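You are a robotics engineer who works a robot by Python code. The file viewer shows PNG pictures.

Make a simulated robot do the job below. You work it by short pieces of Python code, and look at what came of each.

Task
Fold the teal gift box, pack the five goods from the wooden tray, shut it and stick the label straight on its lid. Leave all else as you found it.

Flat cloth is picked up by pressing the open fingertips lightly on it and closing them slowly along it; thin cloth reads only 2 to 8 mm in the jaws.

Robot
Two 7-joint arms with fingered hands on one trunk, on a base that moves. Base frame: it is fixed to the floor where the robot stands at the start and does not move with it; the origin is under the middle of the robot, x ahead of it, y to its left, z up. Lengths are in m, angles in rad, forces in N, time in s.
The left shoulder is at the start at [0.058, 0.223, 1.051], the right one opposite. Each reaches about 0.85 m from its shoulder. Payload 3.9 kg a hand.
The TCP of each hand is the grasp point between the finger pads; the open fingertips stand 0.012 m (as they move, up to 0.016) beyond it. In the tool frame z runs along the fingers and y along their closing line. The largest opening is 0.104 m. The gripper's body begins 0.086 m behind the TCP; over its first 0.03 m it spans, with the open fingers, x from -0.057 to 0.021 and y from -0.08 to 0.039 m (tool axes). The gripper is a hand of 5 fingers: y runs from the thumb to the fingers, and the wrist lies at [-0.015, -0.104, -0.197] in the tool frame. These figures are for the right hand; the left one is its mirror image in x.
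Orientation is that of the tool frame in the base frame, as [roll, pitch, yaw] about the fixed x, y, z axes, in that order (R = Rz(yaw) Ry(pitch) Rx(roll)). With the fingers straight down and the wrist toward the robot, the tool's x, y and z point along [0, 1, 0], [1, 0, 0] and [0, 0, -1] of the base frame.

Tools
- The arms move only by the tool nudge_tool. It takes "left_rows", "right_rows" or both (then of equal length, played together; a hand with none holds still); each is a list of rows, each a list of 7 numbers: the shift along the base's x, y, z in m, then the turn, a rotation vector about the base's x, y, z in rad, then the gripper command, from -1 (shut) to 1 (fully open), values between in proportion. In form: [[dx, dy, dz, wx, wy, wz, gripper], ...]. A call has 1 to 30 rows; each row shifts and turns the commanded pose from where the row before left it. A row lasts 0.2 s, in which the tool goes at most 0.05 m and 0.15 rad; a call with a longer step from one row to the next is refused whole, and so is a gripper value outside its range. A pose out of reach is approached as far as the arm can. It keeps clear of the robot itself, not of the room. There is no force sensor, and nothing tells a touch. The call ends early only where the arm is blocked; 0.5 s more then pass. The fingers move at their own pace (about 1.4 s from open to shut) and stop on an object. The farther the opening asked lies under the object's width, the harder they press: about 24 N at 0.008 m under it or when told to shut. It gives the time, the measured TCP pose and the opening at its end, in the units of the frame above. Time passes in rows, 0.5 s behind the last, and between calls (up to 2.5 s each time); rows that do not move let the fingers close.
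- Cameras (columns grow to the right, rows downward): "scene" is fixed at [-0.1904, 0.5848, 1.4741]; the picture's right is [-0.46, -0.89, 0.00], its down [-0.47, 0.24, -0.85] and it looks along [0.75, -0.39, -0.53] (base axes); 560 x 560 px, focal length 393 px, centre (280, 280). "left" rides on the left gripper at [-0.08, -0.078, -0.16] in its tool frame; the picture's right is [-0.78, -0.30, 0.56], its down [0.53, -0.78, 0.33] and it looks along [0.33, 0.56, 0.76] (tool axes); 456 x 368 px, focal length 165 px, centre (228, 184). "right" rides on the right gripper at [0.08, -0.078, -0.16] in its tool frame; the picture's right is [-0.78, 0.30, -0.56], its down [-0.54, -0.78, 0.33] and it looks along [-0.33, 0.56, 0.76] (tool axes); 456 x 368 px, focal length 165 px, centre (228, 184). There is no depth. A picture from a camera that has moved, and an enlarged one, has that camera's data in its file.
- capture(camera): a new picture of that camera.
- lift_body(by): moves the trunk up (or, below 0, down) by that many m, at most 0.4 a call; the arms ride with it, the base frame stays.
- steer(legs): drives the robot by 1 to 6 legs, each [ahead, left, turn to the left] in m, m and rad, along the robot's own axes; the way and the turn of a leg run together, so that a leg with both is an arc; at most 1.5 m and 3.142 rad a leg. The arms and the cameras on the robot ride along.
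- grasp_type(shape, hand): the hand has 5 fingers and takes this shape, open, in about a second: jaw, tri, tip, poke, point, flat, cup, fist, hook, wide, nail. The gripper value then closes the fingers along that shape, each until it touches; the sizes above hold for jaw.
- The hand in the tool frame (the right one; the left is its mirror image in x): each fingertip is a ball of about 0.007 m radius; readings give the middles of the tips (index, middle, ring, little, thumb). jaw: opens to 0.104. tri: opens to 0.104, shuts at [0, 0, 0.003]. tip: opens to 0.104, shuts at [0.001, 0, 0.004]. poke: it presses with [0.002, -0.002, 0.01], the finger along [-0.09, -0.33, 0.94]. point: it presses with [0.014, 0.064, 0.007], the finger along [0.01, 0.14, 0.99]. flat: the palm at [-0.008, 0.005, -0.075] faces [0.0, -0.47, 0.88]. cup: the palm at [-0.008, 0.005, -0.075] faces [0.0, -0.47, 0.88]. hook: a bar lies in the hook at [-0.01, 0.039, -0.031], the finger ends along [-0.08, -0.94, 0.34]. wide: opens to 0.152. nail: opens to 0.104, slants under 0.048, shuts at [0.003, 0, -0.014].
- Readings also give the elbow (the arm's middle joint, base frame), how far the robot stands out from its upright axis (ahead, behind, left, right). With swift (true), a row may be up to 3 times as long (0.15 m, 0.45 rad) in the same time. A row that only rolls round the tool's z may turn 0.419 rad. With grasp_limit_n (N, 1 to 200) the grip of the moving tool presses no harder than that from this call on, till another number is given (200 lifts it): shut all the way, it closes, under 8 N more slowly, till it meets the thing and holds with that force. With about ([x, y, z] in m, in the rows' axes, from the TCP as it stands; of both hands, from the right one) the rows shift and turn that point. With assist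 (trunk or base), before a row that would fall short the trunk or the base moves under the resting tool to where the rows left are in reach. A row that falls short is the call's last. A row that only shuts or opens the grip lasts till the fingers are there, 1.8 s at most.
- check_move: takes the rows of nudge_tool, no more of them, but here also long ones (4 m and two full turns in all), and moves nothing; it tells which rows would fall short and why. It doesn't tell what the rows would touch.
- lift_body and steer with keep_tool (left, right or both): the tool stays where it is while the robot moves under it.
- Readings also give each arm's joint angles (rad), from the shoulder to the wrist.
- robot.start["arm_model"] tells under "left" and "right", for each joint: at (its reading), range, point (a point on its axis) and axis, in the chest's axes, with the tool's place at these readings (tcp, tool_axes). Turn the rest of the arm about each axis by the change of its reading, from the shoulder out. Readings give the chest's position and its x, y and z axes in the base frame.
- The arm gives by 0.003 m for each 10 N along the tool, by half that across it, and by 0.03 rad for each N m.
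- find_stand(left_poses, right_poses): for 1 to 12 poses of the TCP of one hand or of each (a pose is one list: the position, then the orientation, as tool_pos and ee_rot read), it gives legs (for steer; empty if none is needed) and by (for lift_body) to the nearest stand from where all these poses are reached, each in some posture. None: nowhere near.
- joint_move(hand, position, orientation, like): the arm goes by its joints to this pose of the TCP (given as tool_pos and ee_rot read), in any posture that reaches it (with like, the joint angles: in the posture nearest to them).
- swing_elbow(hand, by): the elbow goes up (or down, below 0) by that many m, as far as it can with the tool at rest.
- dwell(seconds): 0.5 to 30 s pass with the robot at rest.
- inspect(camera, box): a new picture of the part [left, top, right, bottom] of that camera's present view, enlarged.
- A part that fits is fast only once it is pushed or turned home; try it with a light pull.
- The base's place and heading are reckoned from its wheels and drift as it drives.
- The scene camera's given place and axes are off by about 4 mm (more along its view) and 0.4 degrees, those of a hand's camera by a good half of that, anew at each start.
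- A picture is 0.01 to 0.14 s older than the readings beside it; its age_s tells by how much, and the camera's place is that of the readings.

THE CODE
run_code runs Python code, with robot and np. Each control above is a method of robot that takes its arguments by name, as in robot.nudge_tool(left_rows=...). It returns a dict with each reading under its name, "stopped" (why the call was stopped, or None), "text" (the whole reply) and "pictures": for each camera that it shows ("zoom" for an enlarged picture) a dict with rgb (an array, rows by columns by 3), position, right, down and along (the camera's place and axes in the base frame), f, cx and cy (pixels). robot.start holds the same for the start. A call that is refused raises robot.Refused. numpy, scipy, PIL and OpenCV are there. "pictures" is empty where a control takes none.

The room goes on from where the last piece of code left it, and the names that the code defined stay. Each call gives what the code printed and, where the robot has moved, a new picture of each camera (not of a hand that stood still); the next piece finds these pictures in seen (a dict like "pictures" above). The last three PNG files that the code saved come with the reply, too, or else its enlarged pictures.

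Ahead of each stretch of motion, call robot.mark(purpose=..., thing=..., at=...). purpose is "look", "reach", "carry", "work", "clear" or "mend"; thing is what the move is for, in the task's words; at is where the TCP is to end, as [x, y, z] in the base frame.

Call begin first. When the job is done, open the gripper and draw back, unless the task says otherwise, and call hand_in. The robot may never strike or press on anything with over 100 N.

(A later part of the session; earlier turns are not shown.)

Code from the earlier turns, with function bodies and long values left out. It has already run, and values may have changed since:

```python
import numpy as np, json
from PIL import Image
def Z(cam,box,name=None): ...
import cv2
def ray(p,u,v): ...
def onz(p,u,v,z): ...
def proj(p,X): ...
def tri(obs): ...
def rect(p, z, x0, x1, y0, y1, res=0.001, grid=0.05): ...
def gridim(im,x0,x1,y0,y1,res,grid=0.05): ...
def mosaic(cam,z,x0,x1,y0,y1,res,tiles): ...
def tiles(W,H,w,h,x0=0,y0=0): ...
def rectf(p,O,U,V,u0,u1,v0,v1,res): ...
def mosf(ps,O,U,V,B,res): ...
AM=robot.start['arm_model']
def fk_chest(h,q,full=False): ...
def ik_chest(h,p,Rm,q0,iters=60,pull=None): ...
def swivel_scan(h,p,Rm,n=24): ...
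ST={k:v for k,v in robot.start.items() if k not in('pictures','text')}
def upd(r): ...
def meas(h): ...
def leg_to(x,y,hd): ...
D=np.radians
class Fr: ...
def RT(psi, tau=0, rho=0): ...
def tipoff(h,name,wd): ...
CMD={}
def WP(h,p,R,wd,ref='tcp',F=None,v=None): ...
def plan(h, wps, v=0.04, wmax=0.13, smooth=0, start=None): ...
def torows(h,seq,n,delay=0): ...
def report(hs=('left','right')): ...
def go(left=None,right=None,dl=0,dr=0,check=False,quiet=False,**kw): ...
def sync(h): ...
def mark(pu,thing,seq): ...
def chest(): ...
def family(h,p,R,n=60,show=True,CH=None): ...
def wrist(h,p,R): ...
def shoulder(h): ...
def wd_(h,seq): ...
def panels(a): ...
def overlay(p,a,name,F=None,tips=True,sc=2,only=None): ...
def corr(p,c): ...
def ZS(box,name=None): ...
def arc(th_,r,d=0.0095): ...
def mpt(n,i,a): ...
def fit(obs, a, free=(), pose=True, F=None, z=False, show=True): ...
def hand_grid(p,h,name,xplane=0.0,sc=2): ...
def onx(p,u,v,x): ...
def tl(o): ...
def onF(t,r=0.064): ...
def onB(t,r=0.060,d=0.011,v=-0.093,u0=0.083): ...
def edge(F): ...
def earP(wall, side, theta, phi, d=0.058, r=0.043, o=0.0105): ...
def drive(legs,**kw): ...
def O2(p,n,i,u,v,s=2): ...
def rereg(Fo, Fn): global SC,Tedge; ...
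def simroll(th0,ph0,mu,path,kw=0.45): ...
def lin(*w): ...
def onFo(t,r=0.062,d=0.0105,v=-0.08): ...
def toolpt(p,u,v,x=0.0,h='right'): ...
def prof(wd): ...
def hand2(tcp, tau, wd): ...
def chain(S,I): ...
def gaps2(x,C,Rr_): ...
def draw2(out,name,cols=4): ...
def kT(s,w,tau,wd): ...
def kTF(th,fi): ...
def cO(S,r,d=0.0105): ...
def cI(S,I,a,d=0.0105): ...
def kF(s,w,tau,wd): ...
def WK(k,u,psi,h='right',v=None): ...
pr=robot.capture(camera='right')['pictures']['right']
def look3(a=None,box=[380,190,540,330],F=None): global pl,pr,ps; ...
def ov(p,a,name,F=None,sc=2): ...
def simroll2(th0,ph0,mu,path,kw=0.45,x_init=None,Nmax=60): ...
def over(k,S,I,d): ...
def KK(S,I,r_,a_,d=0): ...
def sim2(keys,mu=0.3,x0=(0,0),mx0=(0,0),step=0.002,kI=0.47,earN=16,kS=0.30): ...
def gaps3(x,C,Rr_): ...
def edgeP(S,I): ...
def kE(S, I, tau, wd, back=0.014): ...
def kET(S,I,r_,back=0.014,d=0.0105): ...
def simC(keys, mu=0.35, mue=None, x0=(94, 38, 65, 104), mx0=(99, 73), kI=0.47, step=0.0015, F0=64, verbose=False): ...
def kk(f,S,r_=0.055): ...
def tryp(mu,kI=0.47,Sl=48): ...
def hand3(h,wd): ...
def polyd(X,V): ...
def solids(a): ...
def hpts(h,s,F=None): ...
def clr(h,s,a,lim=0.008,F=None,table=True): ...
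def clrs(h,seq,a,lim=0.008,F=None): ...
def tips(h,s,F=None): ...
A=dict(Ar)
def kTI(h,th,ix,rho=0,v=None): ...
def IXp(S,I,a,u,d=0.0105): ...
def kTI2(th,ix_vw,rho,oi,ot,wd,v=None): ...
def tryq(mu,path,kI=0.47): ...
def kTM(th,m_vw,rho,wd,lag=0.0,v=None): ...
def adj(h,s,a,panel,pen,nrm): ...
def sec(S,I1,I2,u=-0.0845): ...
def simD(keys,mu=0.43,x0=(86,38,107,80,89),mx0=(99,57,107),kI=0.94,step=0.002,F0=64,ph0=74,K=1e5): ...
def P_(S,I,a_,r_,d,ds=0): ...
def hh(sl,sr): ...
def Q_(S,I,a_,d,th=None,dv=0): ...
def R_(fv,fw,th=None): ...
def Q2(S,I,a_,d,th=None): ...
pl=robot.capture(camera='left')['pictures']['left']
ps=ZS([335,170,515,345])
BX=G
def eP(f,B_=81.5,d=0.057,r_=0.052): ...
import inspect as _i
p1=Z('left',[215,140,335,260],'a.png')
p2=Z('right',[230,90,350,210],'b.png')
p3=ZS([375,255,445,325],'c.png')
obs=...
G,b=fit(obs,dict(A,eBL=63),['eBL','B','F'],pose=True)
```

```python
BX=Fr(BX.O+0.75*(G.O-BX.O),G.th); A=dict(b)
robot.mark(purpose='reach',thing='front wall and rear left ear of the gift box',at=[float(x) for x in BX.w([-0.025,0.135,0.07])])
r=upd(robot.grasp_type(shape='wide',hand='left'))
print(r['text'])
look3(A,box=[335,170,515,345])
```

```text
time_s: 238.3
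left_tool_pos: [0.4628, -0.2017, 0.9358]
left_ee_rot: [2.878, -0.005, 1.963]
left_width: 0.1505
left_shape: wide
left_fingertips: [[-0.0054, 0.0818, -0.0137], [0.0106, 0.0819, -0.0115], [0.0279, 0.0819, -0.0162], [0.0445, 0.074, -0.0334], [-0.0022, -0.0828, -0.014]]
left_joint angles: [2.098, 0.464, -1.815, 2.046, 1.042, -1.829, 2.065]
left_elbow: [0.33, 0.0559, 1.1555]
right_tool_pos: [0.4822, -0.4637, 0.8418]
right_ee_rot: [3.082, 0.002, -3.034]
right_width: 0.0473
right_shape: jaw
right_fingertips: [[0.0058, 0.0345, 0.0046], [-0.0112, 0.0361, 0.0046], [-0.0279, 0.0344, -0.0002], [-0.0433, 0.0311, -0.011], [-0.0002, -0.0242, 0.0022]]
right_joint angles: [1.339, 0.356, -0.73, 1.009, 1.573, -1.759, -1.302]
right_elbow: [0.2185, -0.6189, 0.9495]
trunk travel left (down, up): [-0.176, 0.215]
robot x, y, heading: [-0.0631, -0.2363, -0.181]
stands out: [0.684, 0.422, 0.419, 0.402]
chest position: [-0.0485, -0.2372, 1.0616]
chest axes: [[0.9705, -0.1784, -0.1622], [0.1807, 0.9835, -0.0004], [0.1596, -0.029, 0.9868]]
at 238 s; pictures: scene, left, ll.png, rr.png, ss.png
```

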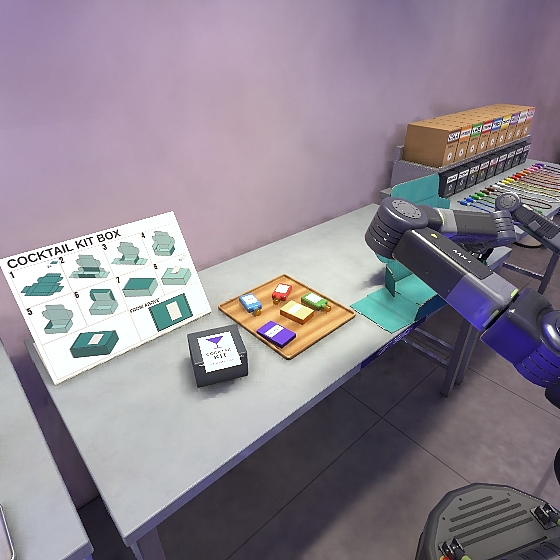

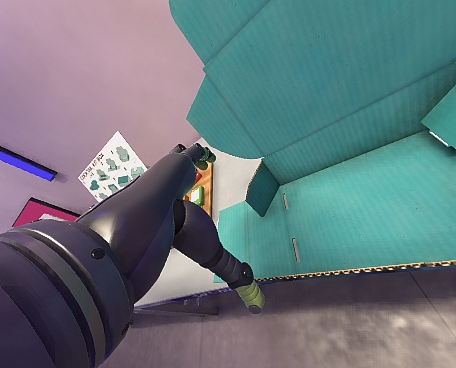

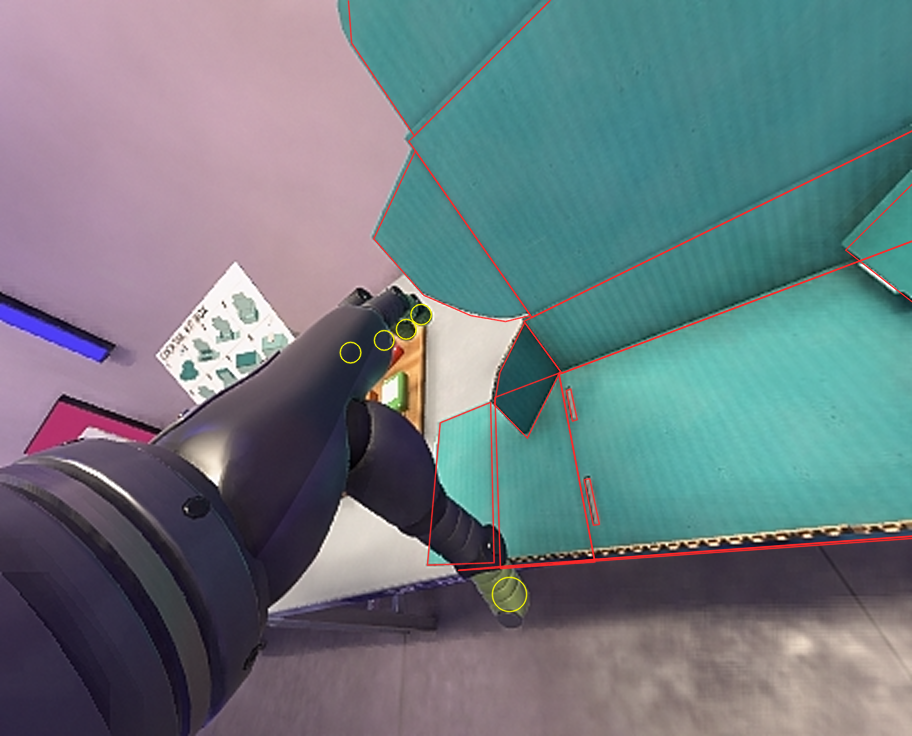

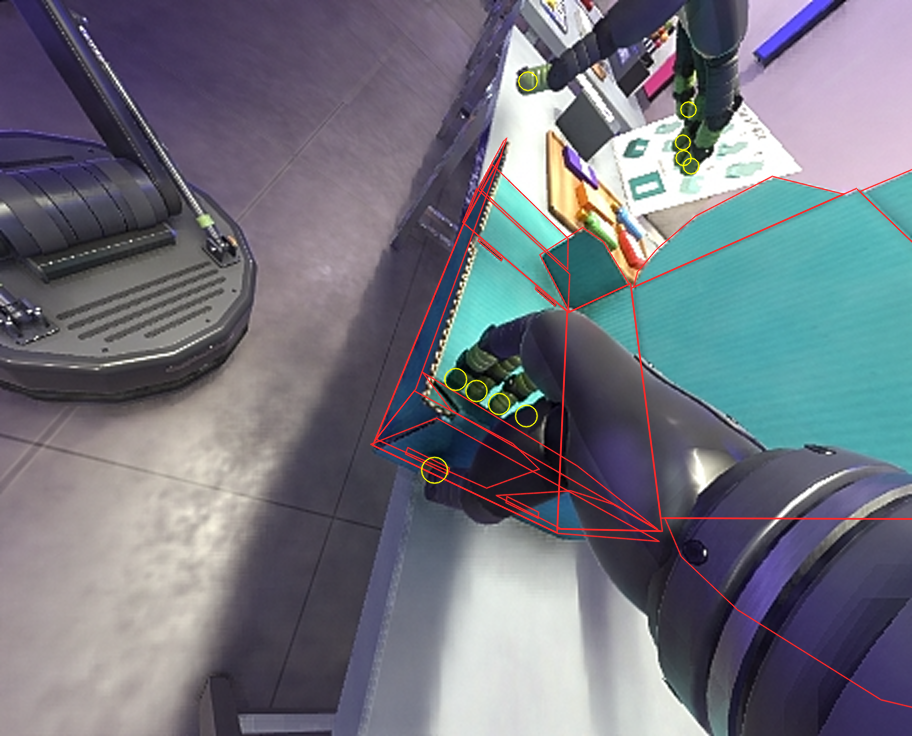

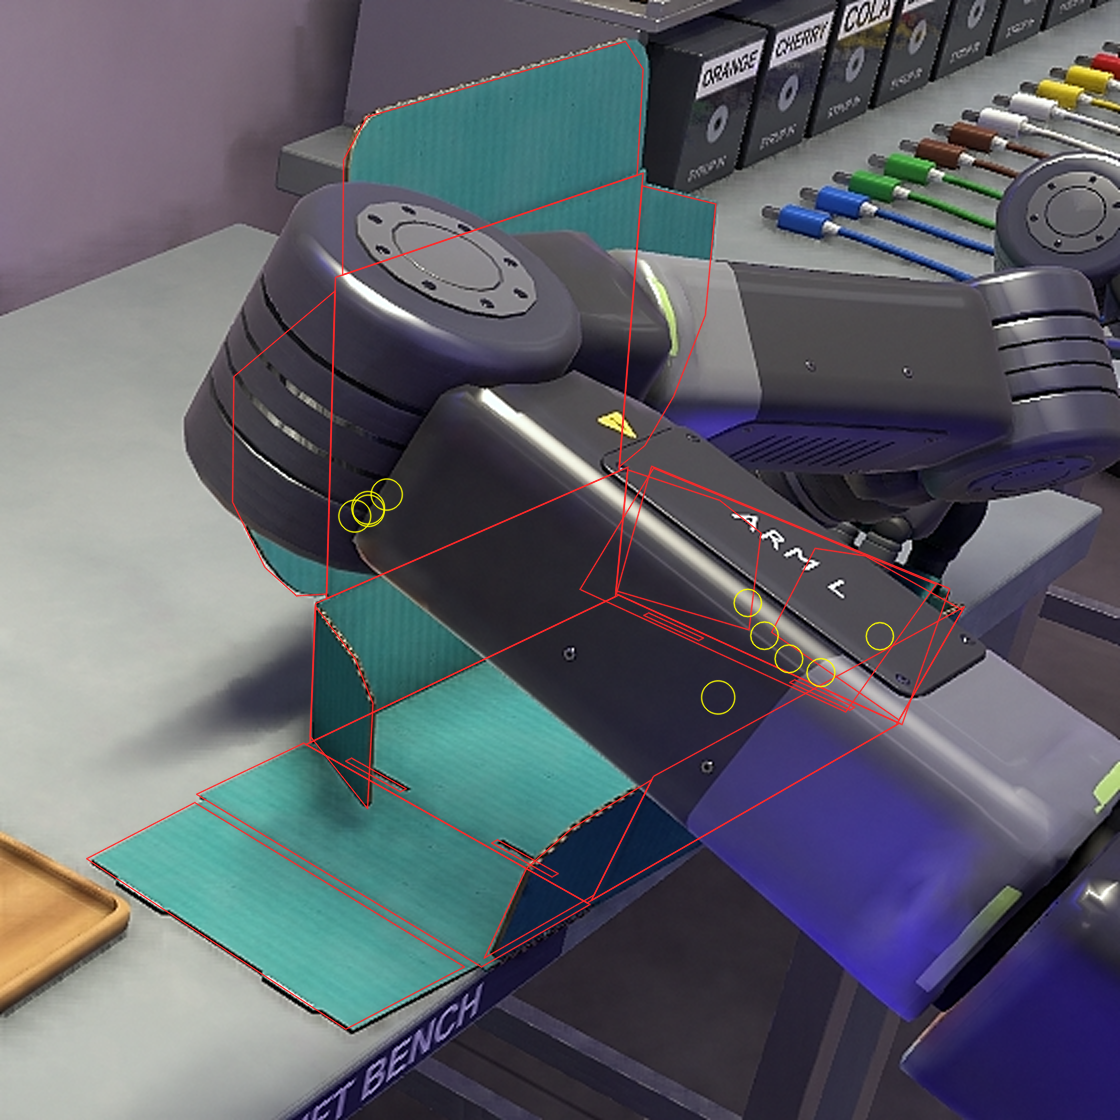

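```python
p1=Z('left',[160,180,300,330],'a.png')
p2=Z('right',[250,0,380,100],'b.png')
for nm,p in (('a.png',p1),('b.png',p2)):
    im=cv2.resize(p['rgb'],None,fx=2,fy=2,interpolation=cv2.INTER_CUBIC);Image.fromarray(im).save(nm)
print(p1['rgb'].shape,p2['rgb'].shape)
```

```text
(368, 456, 3) (368, 456, 3)
at 238 s; pictures: a.png, b.png
```

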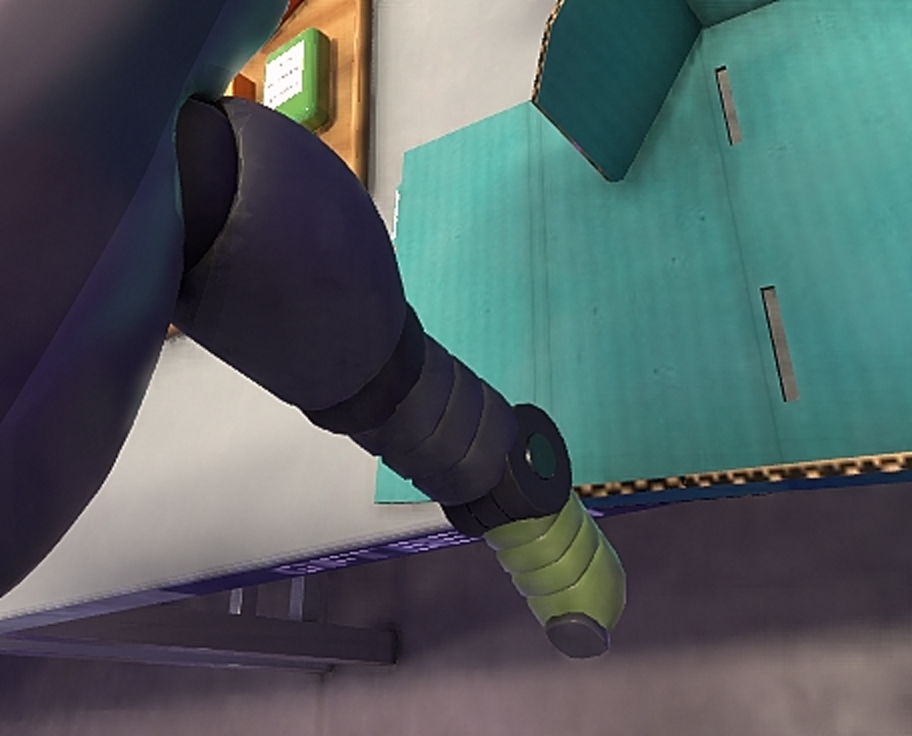

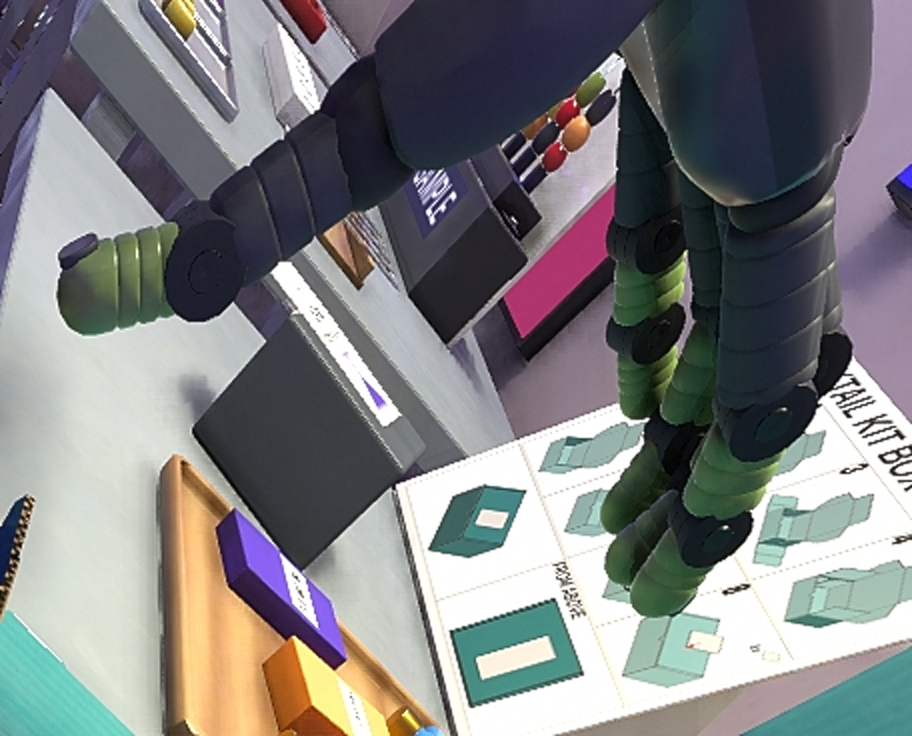

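```python
q,R=meas('left')
def onplane(p,u,v,x0):
    o,d=ray(p,u/2,v/2);ol=R.T@(o-q);dl=R.T@d;t=(x0-ol[0])/dl[0];return np.round(ol+t*dl,4)
for nm,(u,v,x0) in dict(ttip=(95,290,-0.002),tIP=(203,265,-0.004),tMCP=(365,128,-0.002),itip=(665,583,-0.005),iDIP=(712,535,-0.007),iPIP=(768,420,-0.009),iMCP=(775,190,-0.012)).items():
    print(nm,onplane(p2,u,v,x0))
print(AM['left']['range'])
```

```text
ttip [-0.002  -0.0824 -0.0129]
tIP [-0.004  -0.0643 -0.0252]
tMCP [-0.002  -0.0472 -0.0535]
itip [-0.005   0.0818 -0.0129]
iDIP [-0.007   0.0801 -0.0258]
iPIP [-0.009   0.0669 -0.0479]
iMCP [-0.012   0.0278 -0.0758]
[[-1.15192, 2.96706], [-0.40143, 2.56563], [-2.56563, 2.56563], [0.03491, 2.51327], [-2.86234, 2.86234], [-2.00713, 2.00713], [-3.00197, 3.00197]]
at 238 s; pictures: none, as the robot has not moved
```

```python
def wideH(wd):
    f=(wd-0.104)/0.0465;L=lambda a,b:np.array(a)+(np.array(b)-np.array(a))*f
    return dict(ttip=L([0,-.0595,.0025],[-.002,-.0828,-.014]),tIP=L([0,-.0525,-.017],[-.003,-.064,-.026]),tMCP=L([-.001,-.04,-.05],[-.002,-.047,-.054]),
        idx=L([-.006,.0585,.0035],[-.0054,.0818,-.0137]),mid=L([.011,.059,.004],[.0106,.0819,-.0115]),ring=L([.028,.06,0],[.0279,.0819,-.0162]),lit=L([.043,.057,-.019],[.0445,.074,-.0334]))
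def wcmd(wd): return min(0.104,wd/0.152*0.104)   # width as my helpers want it, in the wide shape
def earTop(B_,e_,d): return earP(1,1,B_,e_,d,0.0752-0.0034*d/0.054 if d<0.054 else 0.0718-0.5*(d-0.054),0.0015)
def thumbGap(p,R,wd,F_):
    H_=wideH(wd);c=[(H_['ttip'],.007),(H_['tIP'],.009),(H_['tMCP'],.011)]
    t=D(F_);E=np.array([-0.083-0.077*np.cos(t)-0.003*np.sin(t),0.003+0.077*np.sin(t)-0.003*np.cos(t)])
    best=(9,)
    for k,((a,ra),(b_,rb)) in enumerate(zip(c,c[1:])):
        for s in np.linspace(0,1,41):
            X=p+R@(a+(b_-a)*s);n=X[[0,2]]-E;g=np.linalg.norm(n)*(1 if n[0]*(-0.6)+n[1]*0.8>0 else -1)-(ra+(rb-ra)*s)
            if abs(np.linalg.norm(n))<0.03 and g<best[0]: best=(g,k+s,X[1],np.degrees(np.arctan2(n[1],-n[0])))
    return best
def clampPose(F_,B_,wd,psi,rho,d=0.050,e_=60,up=0.0,gap=0.0,mix=0.25):
    H_=wideH(wd);ref=H_['mid']*(1-mix)+H_['ring']*mix;tgt=earTop(B_,e_,d)+[0,0,0.0065+up];best=None
    for tau in np.arange(-12,25,0.1):
        R_=RT(psi,tau,rho);p=tgt-R_@ref;g=thumbGap(p,R_,wd,F_)
        if g[0]<gap: return p,R_,tau,g
for rho in(-15,):
  for F_,B_,wd in((79.3,82.5,0.1505),(83,84.5,0.142),(88,87.5,0.132),(88,87.5,0.128),(88,87.5,0.124)):
    p,R_,tau,g=clampPose(F_,B_,wd,10,rho);print(F_,B_,wd,np.round(p,4),round(tau,1),np.round(g,4))
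p,R_,tau,g=clampPose(79.3,82.5,0.1505,10,-15)
S=plan('left',[WP('left',p+[0,0,0.03],R_,0.104),WP('left',p,R_,0.104,v=0.015)],v=0.03)
go(S,None,check=True);
```

```text
79.3 82.5 0.1505 [-0.026   0.1194  0.0726] 4.0 [-0.0002  0.25    0.1064 58.3494]
83 84.5 0.142 [-0.0252  0.121   0.0753] 3.4 [-0.0002  0.225   0.1086 54.025 ]
88 87.5 0.132 [-0.0247  0.1228  0.0772] 3.1 [-0.0001  0.275   0.1112 44.8882]
88 87.5 0.128 [-0.0232  0.1239  0.0804] 1.6 [-0.      0.      0.1115 42.6598]
88 87.5 0.124 [-0.0215  0.1248  0.0828] 0.7 [-0.      0.      0.1128 78.5913]
5 rows: every row is in reach
left fingertips at the last pose, as now bent (base frame): [[0.552, -0.203, 0.894], [0.547, -0.188, 0.888], [0.541, -0.171, 0.888], [0.525, -0.155, 0.899], [0.395, -0.255, 0.882]]
at 238 s; pictures: scene
```

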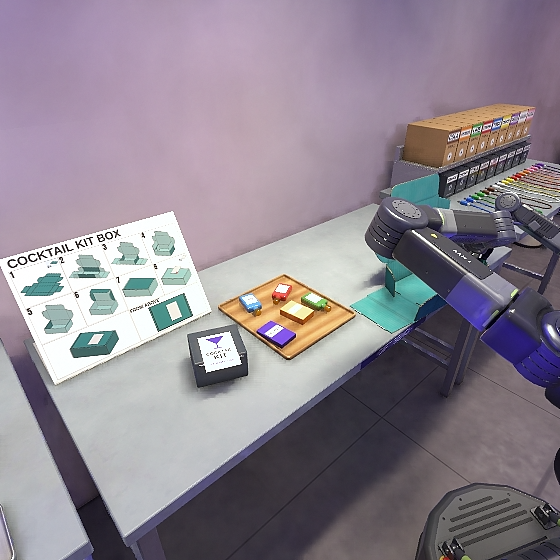

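```python
CMD['left'][2]=0.104
p,R_,tau,g=clampPose(79.3,82.5,0.1505,10,-15,d=0.051,up=0.001,gap=0.001);print(p,tau,g)
S=plan('left',[WP('left',p+[-0.002,0.002,0.022],R_,0.104),WP('left',p,R_,0.104,v=0.012)],v=0.025)
mark('reach','front wall and rear left ear of the gift box',S)
r=go(S,None)
look3(A,box=[335,170,515,345])
```

```text
[-0.02687153  0.11985864  0.07353509] 4.099999999999945 (np.float64(0.000915999174372838), np.float64(0.25), np.float64(0.10687875947806945), np.float64(56.257764139767595))
left tcp [-0.0276  0.1201  0.0761] err mm [-0.8  0.3  2.6] rot deg [ 0.4 -0.2 -0.3] w 0.1509 elbow [-0.12   0.459  0.306] q [1.95, 0.609, -1.803, 2.065, 0.918, -1.496, 2.128]
    idx [0.0533 0.1342 0.0973] mid [0.0501 0.1487 0.0924] thumb [-0.1118  0.1089  0.0856]
right tcp [-0.0544 -0.1166  0.0399] err mm [0.3 1.4 5.9] rot deg [ 0.4 -0.1  0.2] w 0.0477 elbow [-0.341 -0.226  0.15 ] q [1.349, 0.365, -0.745, 1.018, 1.588, -1.754, -1.295]
    idx [-0.0591 -0.0827  0.0385] mid [-0.0417 -0.082   0.038 ] thumb [-0.0553 -0.1406  0.0363]
t 239.9 chest [-0.0474, -0.238, 1.0573]
at 240 s; pictures: scene, left, ll.png, rr.png, ss.png
```

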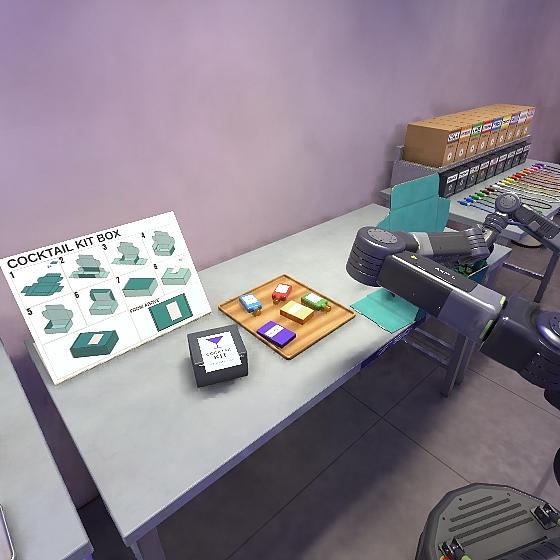

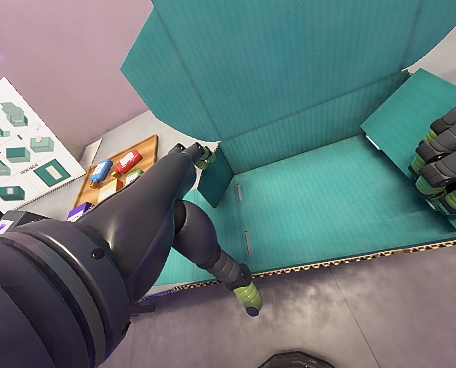

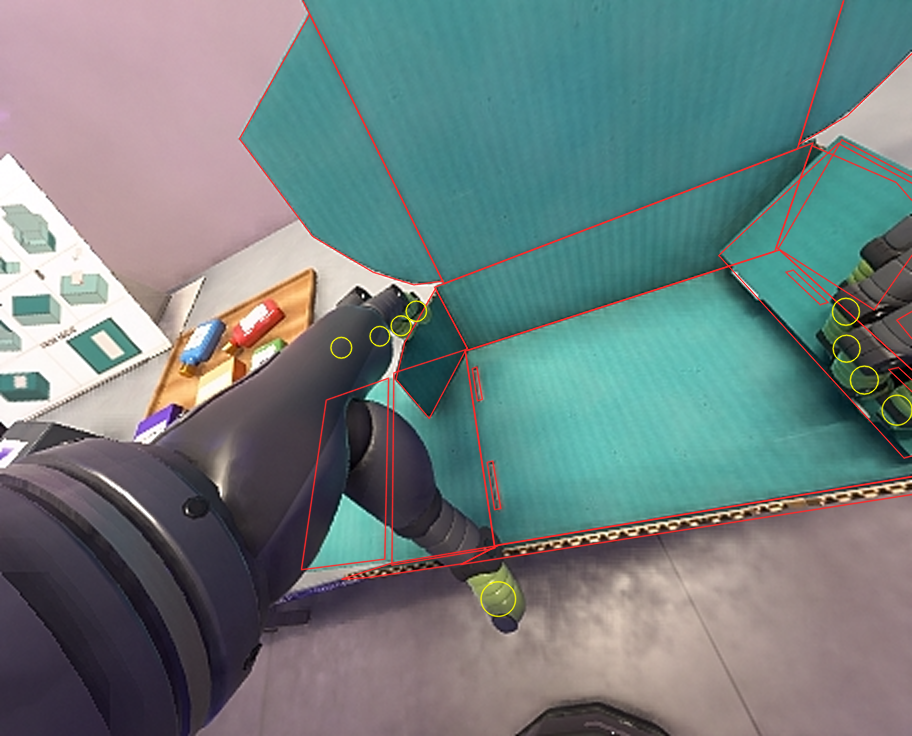

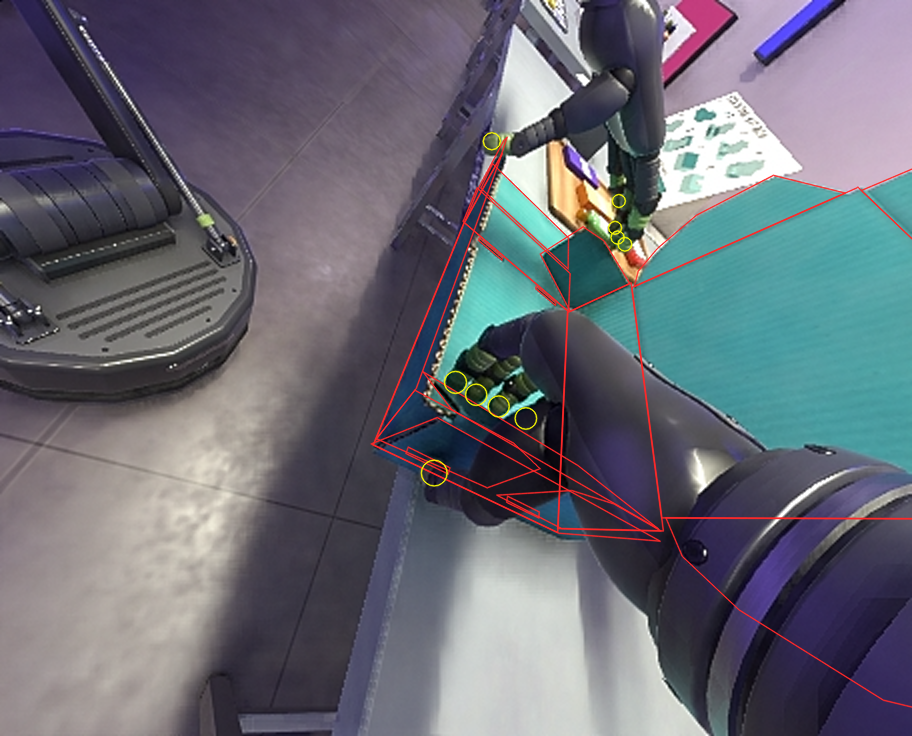

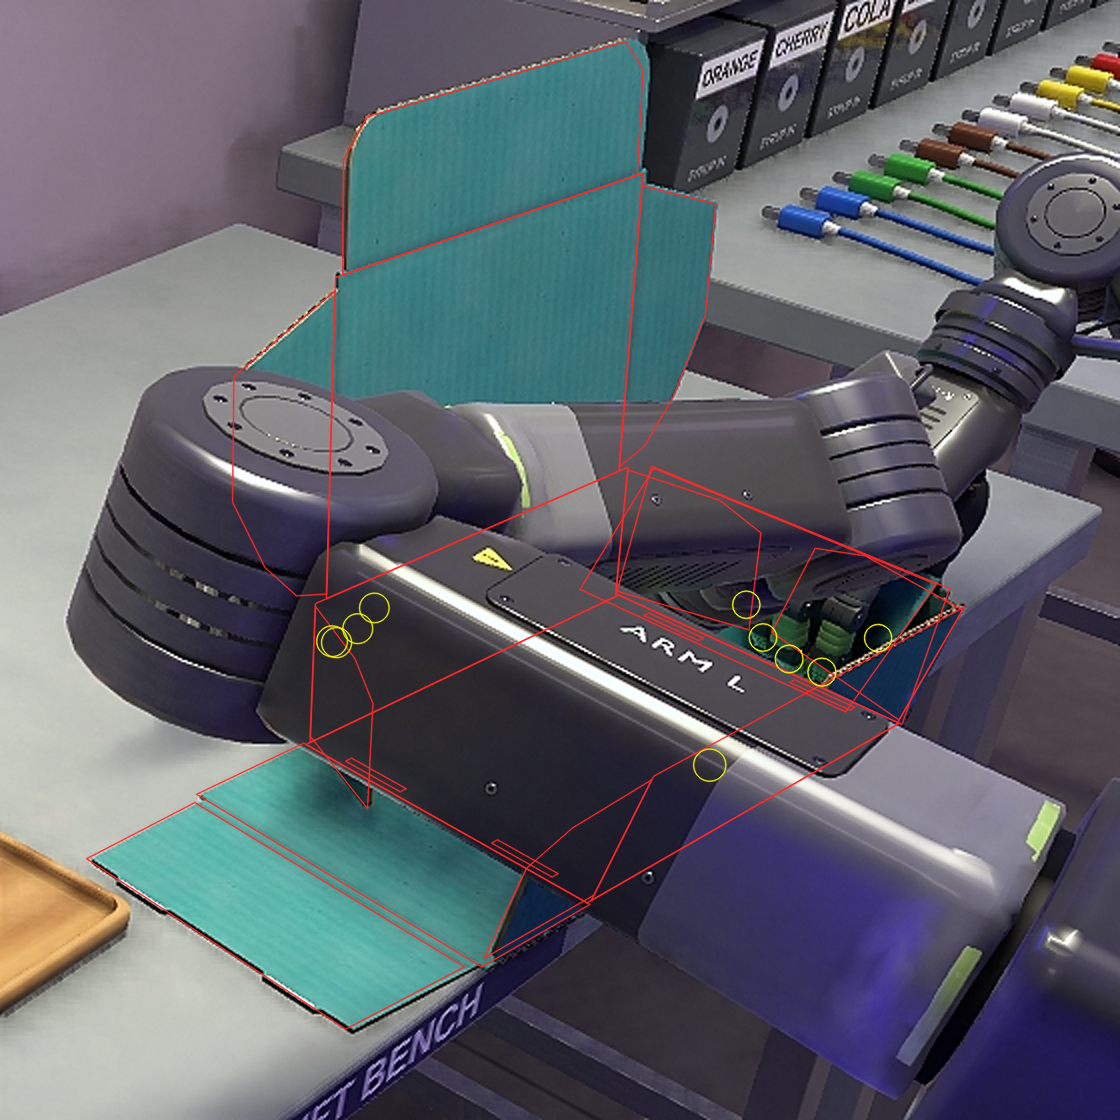

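```python
def Z2(cam,box,name,a=None,F=None,ovl=False):
    p=ZS(box) if cam=='scene' else Z(cam,box)
    if ovl: overlay(p,a or A,name,F=F)
    else: Image.fromarray(cv2.resize(p['rgb'],None,fx=2,fy=2,interpolation=cv2.INTER_CUBIC)).save(name)
    return p
p1=Z2('left',[165,125,255,215],'a.png')
p2=Z2('right',[230,50,350,160],'b.png')
p3=Z2('left',[200,250,290,330],'c.png')
print(ST['left_fingertips'])
```

```text
[[-0.005, 0.0835, -0.0143], [0.0106, 0.0827, -0.0134], [0.0276, 0.0838, -0.0172], [0.0458, 0.0764, -0.0369], [0.0005, -0.0839, -0.0163]]
at 240 s; pictures: a.png, b.png, c.png
```

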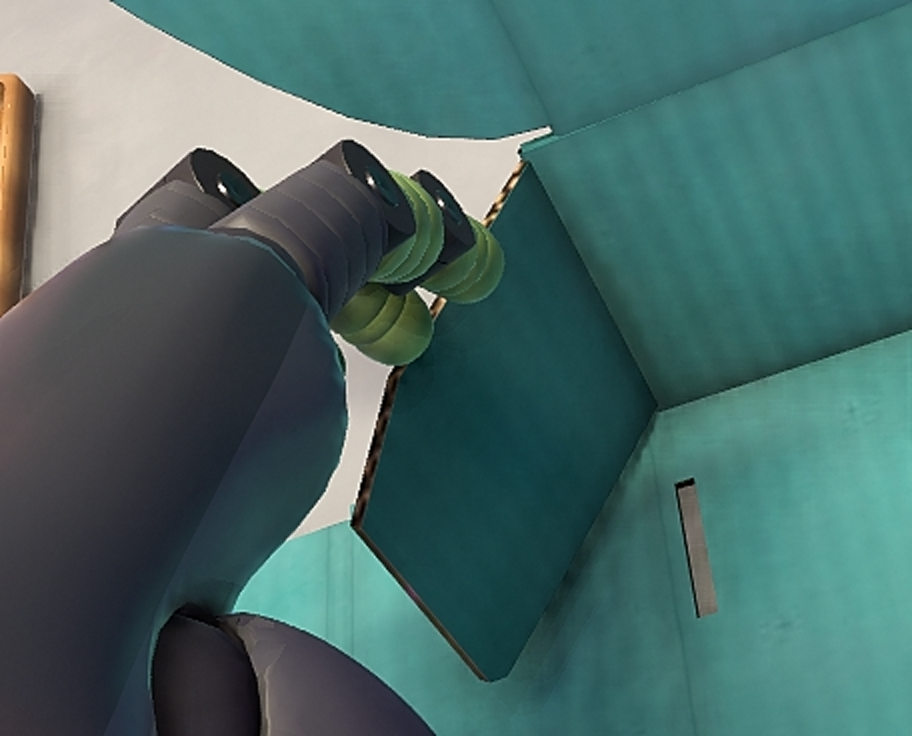

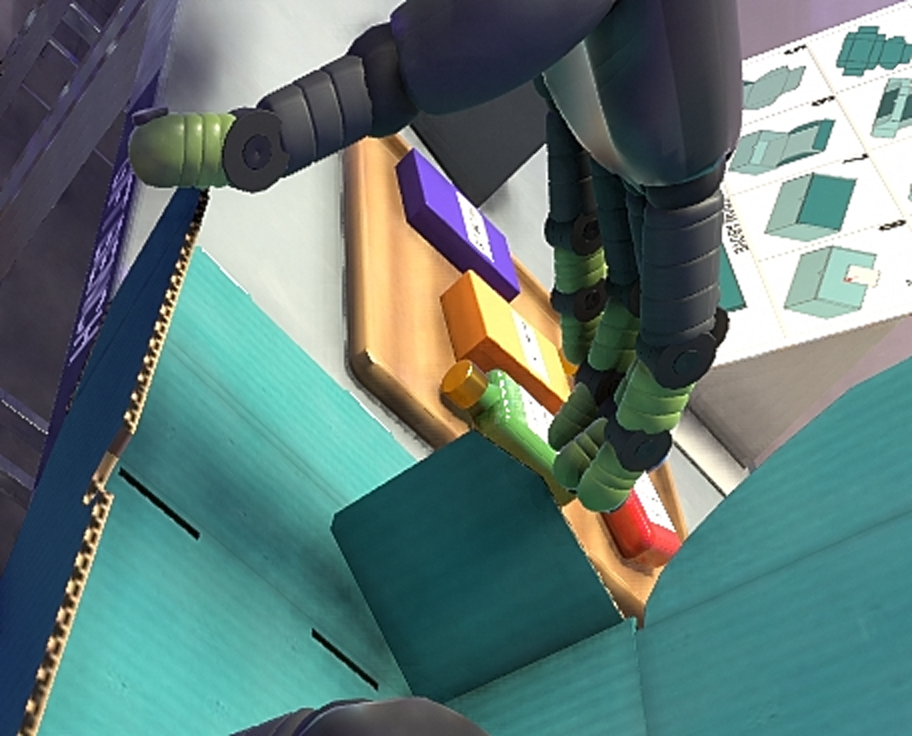

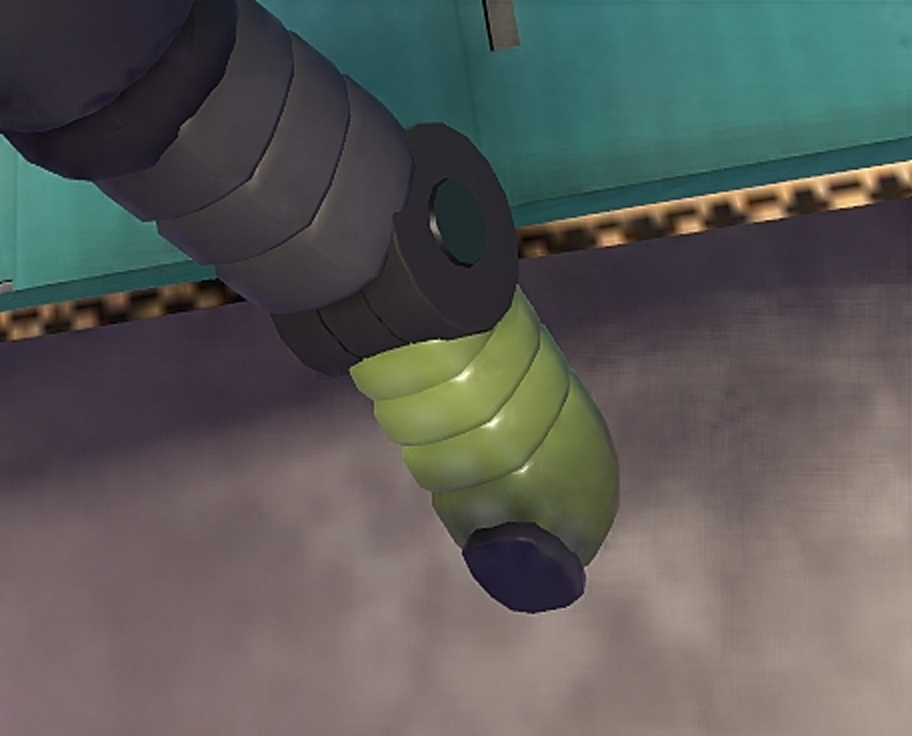

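```python
def T2(o): 
    X,res=tri([(p,u/2,v/2) for p,u,v in o]);return np.round(BX.b(X),4),res
print('mid',T2([(p1,397,327),(p2,577,468)]))
print('idx',T2([(p1,467,266),(p2,602,487)]))
print('hinge top',T2([(p1,524,160),(p2,626,620)]))
print('tip top',T2([(p1,355,523),(p2,476,430)]))
print('vertex',T2([(p1,396,371),(p2,541,474)]))
print(np.round(earTop(82.5,60,0.054),4),np.round(earTop(82.5,60,0.0),4))
```

```text
mid (array([0.0495, 0.1466, 0.0896]), [array([-0.7, -5.2]), array([-2.9, -0.5])])
idx (array([0.0507, 0.13  , 0.096 ]), [array([-0.7, -4.9]), array([-2.9, -0.4])])
hinge top (array([0.0947, 0.1252, 0.0762]), [array([-0.6, -3.8]), array([-2.4, -0.3])])
tip top (array([0.0264, 0.1657, 0.0702]), [array([-0.5, -4.9]), array([-2.5, -0.8])])
vertex (array([0.0475, 0.1519, 0.08  ]), [array([-0.3, -2. ]), array([-1.1, -0.2])])
[0.0468 0.1543 0.0802] [0.0936 0.1273 0.0775]
at 240 s; pictures: none, as the robot has not moved
```

```python
pa,Ra,ta,g=clampPose(79.3,82.5,0.1505,10,-15,d=0.051,up=-0.003,gap=0.001)
pb,Rb,tb,g=clampPose(88,87.5,0.131,10,-15,d=0.051,up=-0.004,gap=0.0005)
print(pa,ta,pb,tb)
Ls=plan('left',[WP('left',pa,Ra,0.104)],v=0.01)
Ls+=[Ls[-1]]
n0=len(Ls)
for f in (0.25,0.5,0.75,1.0):
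    Ls.append(WP('left',pa+(pb-pa)*f,RT(10,ta+(tb-ta)*f,-15),wcmd(0.152+(0.129-0.152)*f))[:3])
Ls+=[Ls[-1]]
e1=WP('right',[-0.054,-0.112,0.038],RT(88,3),0.046)[:3];e2=WP('right',[-0.054,-0.1075,0.041],RT(88,3),0.051)[:3]
Rs=[e1,e2]
mark('work','front and back wall of the gift box',Ls)
r=go(Ls,Rs,dr=n0-1)
print(ST['left_fingertips'])
look3(dict(A,F=88,B=87.5),box=[335,170,515,345])
```

```text
[-0.02738183  0.12028883  0.0714469 ] 2.6999999999999478 [-0.02552749  0.12398315  0.07585534] 1.199999999999953
left tcp [-0.0265  0.1236  0.0763] err mm [-1.  -0.4  0.4] rot deg [ 0.1 -0.1 -0.2] w 0.1275 elbow [-0.121  0.464  0.308] q [1.948, 0.639, -1.782, 2.053, 0.965, -1.463, 2.084]
    idx [0.0436 0.1313 0.0841] mid [0.0426 0.1479 0.0785] thumb [-0.0978  0.1121  0.0797]
right tcp [-0.0543 -0.1057  0.0409] err mm [-0.3  1.8 -0.1] rot deg [-0.   0.2 -0.2] w 0.0504 elbow [-0.339 -0.227  0.147] q [1.349, 0.353, -0.749, 1.037, 1.583, -1.754, -1.269]
    idx [-0.0601 -0.0704  0.0386] mid [-0.0419 -0.069   0.0401] thumb [-0.055  -0.1329  0.0371]
t 242.6 chest [-0.0466, -0.2388, 1.0587]
[[-0.0062, 0.0705, -0.0048], [0.0112, 0.0723, -0.0035], [0.0275, 0.0715, -0.0073], [0.0429, 0.0687, -0.0282], [-0.0001, -0.0721, -0.0052]]
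at 243 s; pictures: scene, right, left, ll.png, rr.png, ss.png
```

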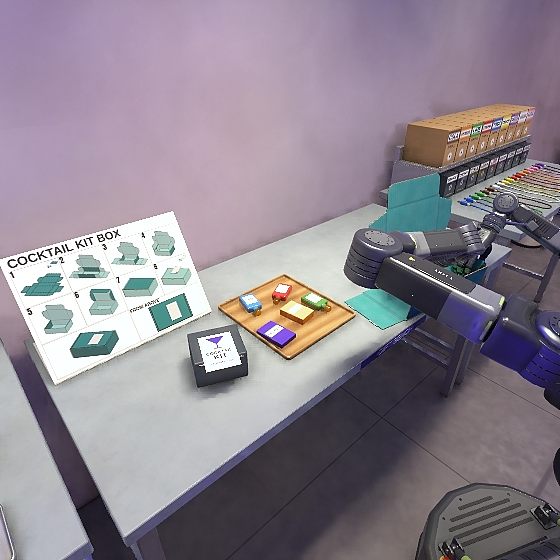

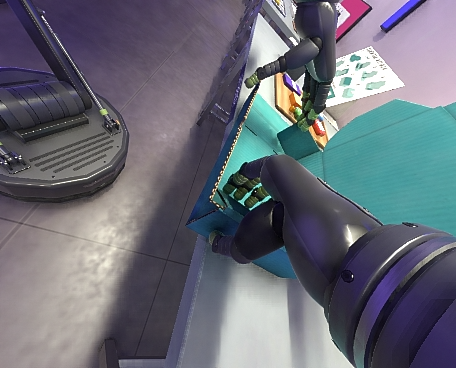

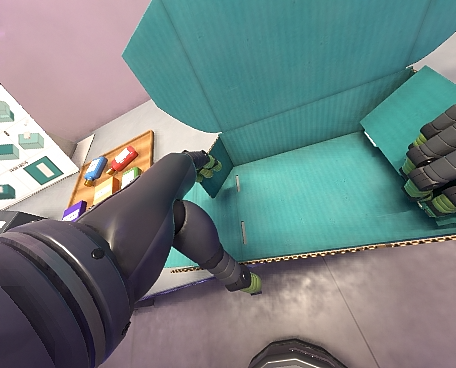

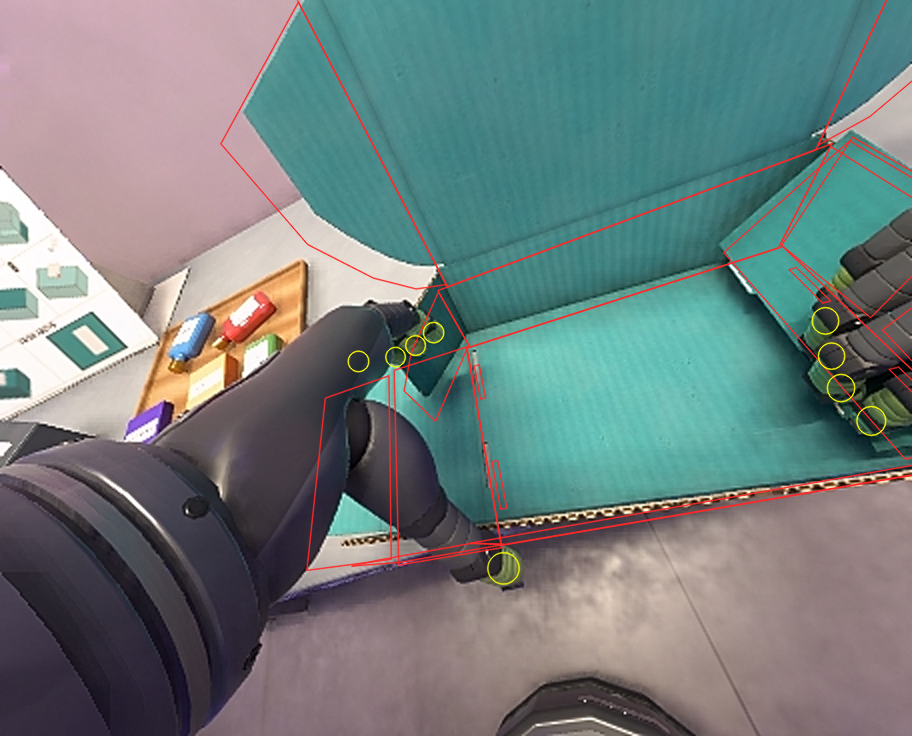

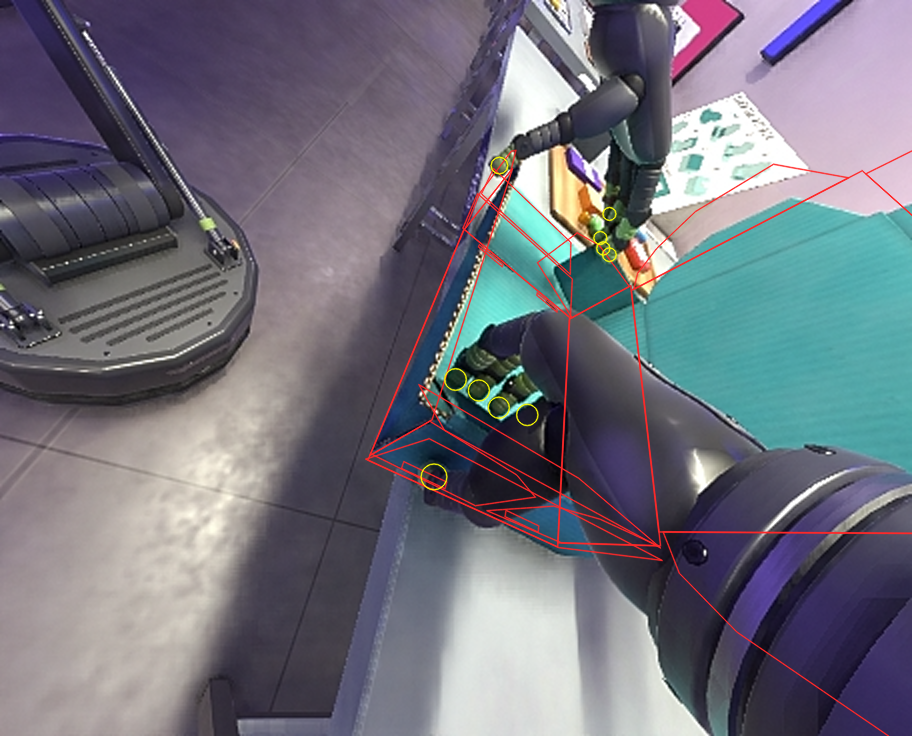

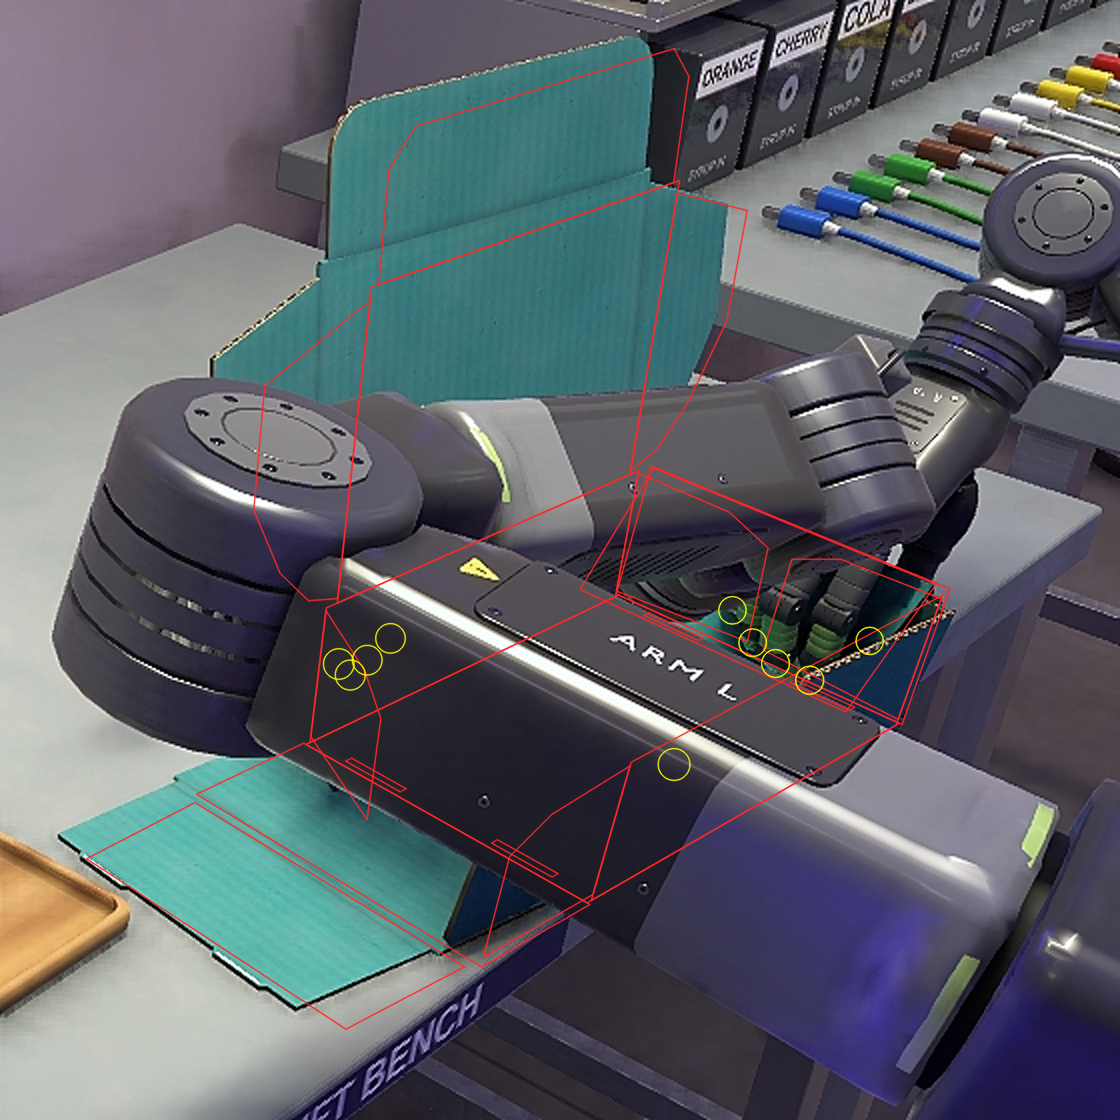

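```python
p1=Z2('left',[165,125,255,215],'a.png')
p2=Z2('right',[240,70,350,170],'b.png')
p3=Z2('right',[170,150,280,260],'c.png')
```

```text
at 243 s; pictures: a.png, b.png, c.png
```

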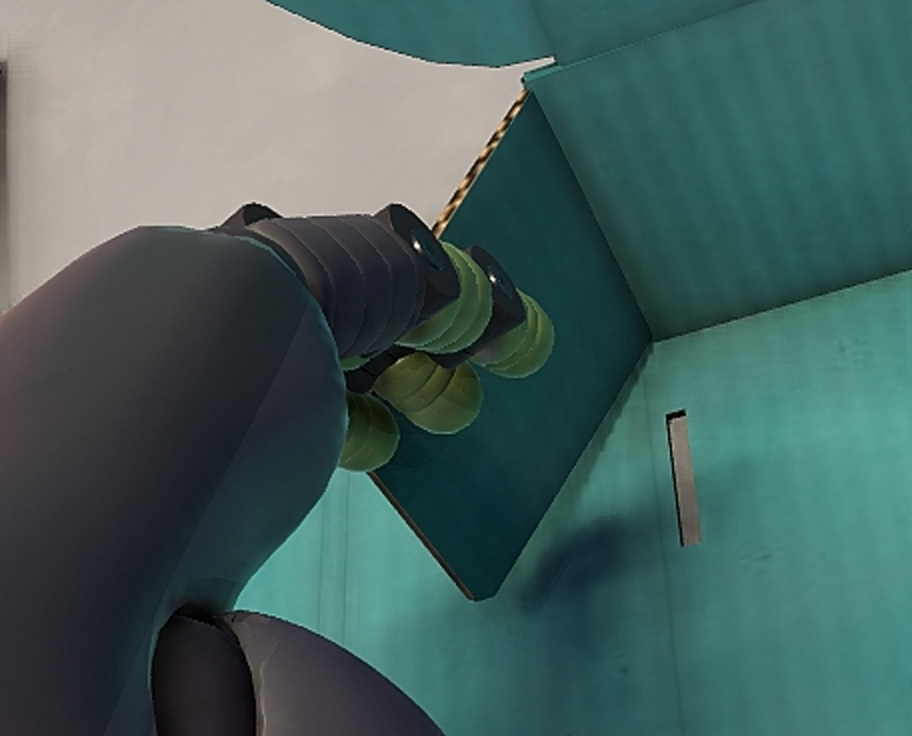

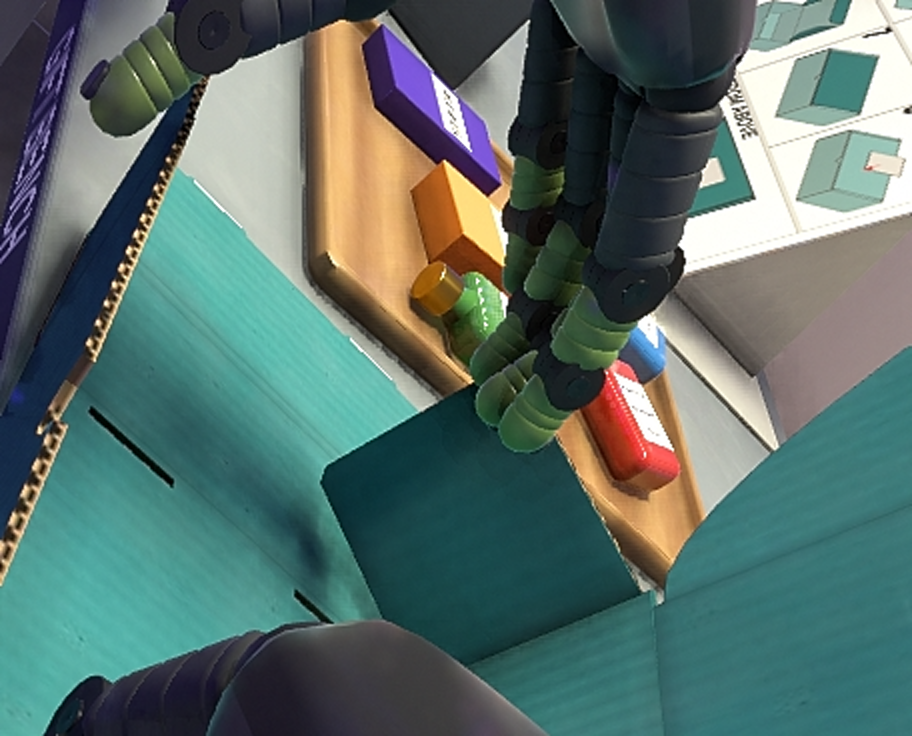

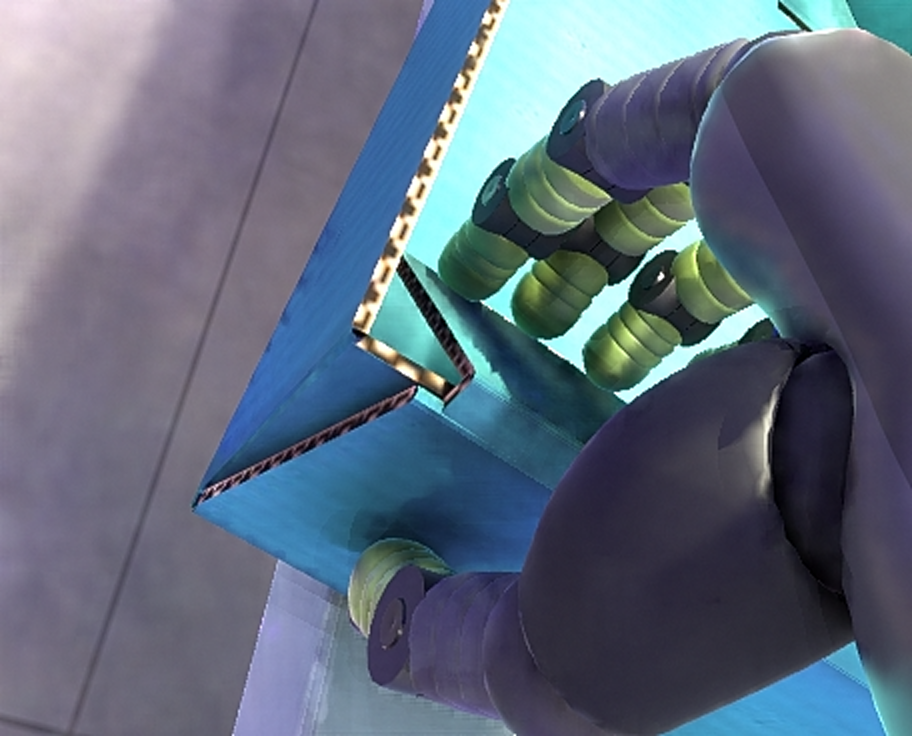

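```python
p4=Z2('scene',[340,280,420,335],'a.png')
p5=Z2('scene',[360,165,460,245],'b.png')
p6=Z2('left',[330,40,456,240],'c.png')
```

```text
at 243 s; pictures: a.png, b.png, c.png
```

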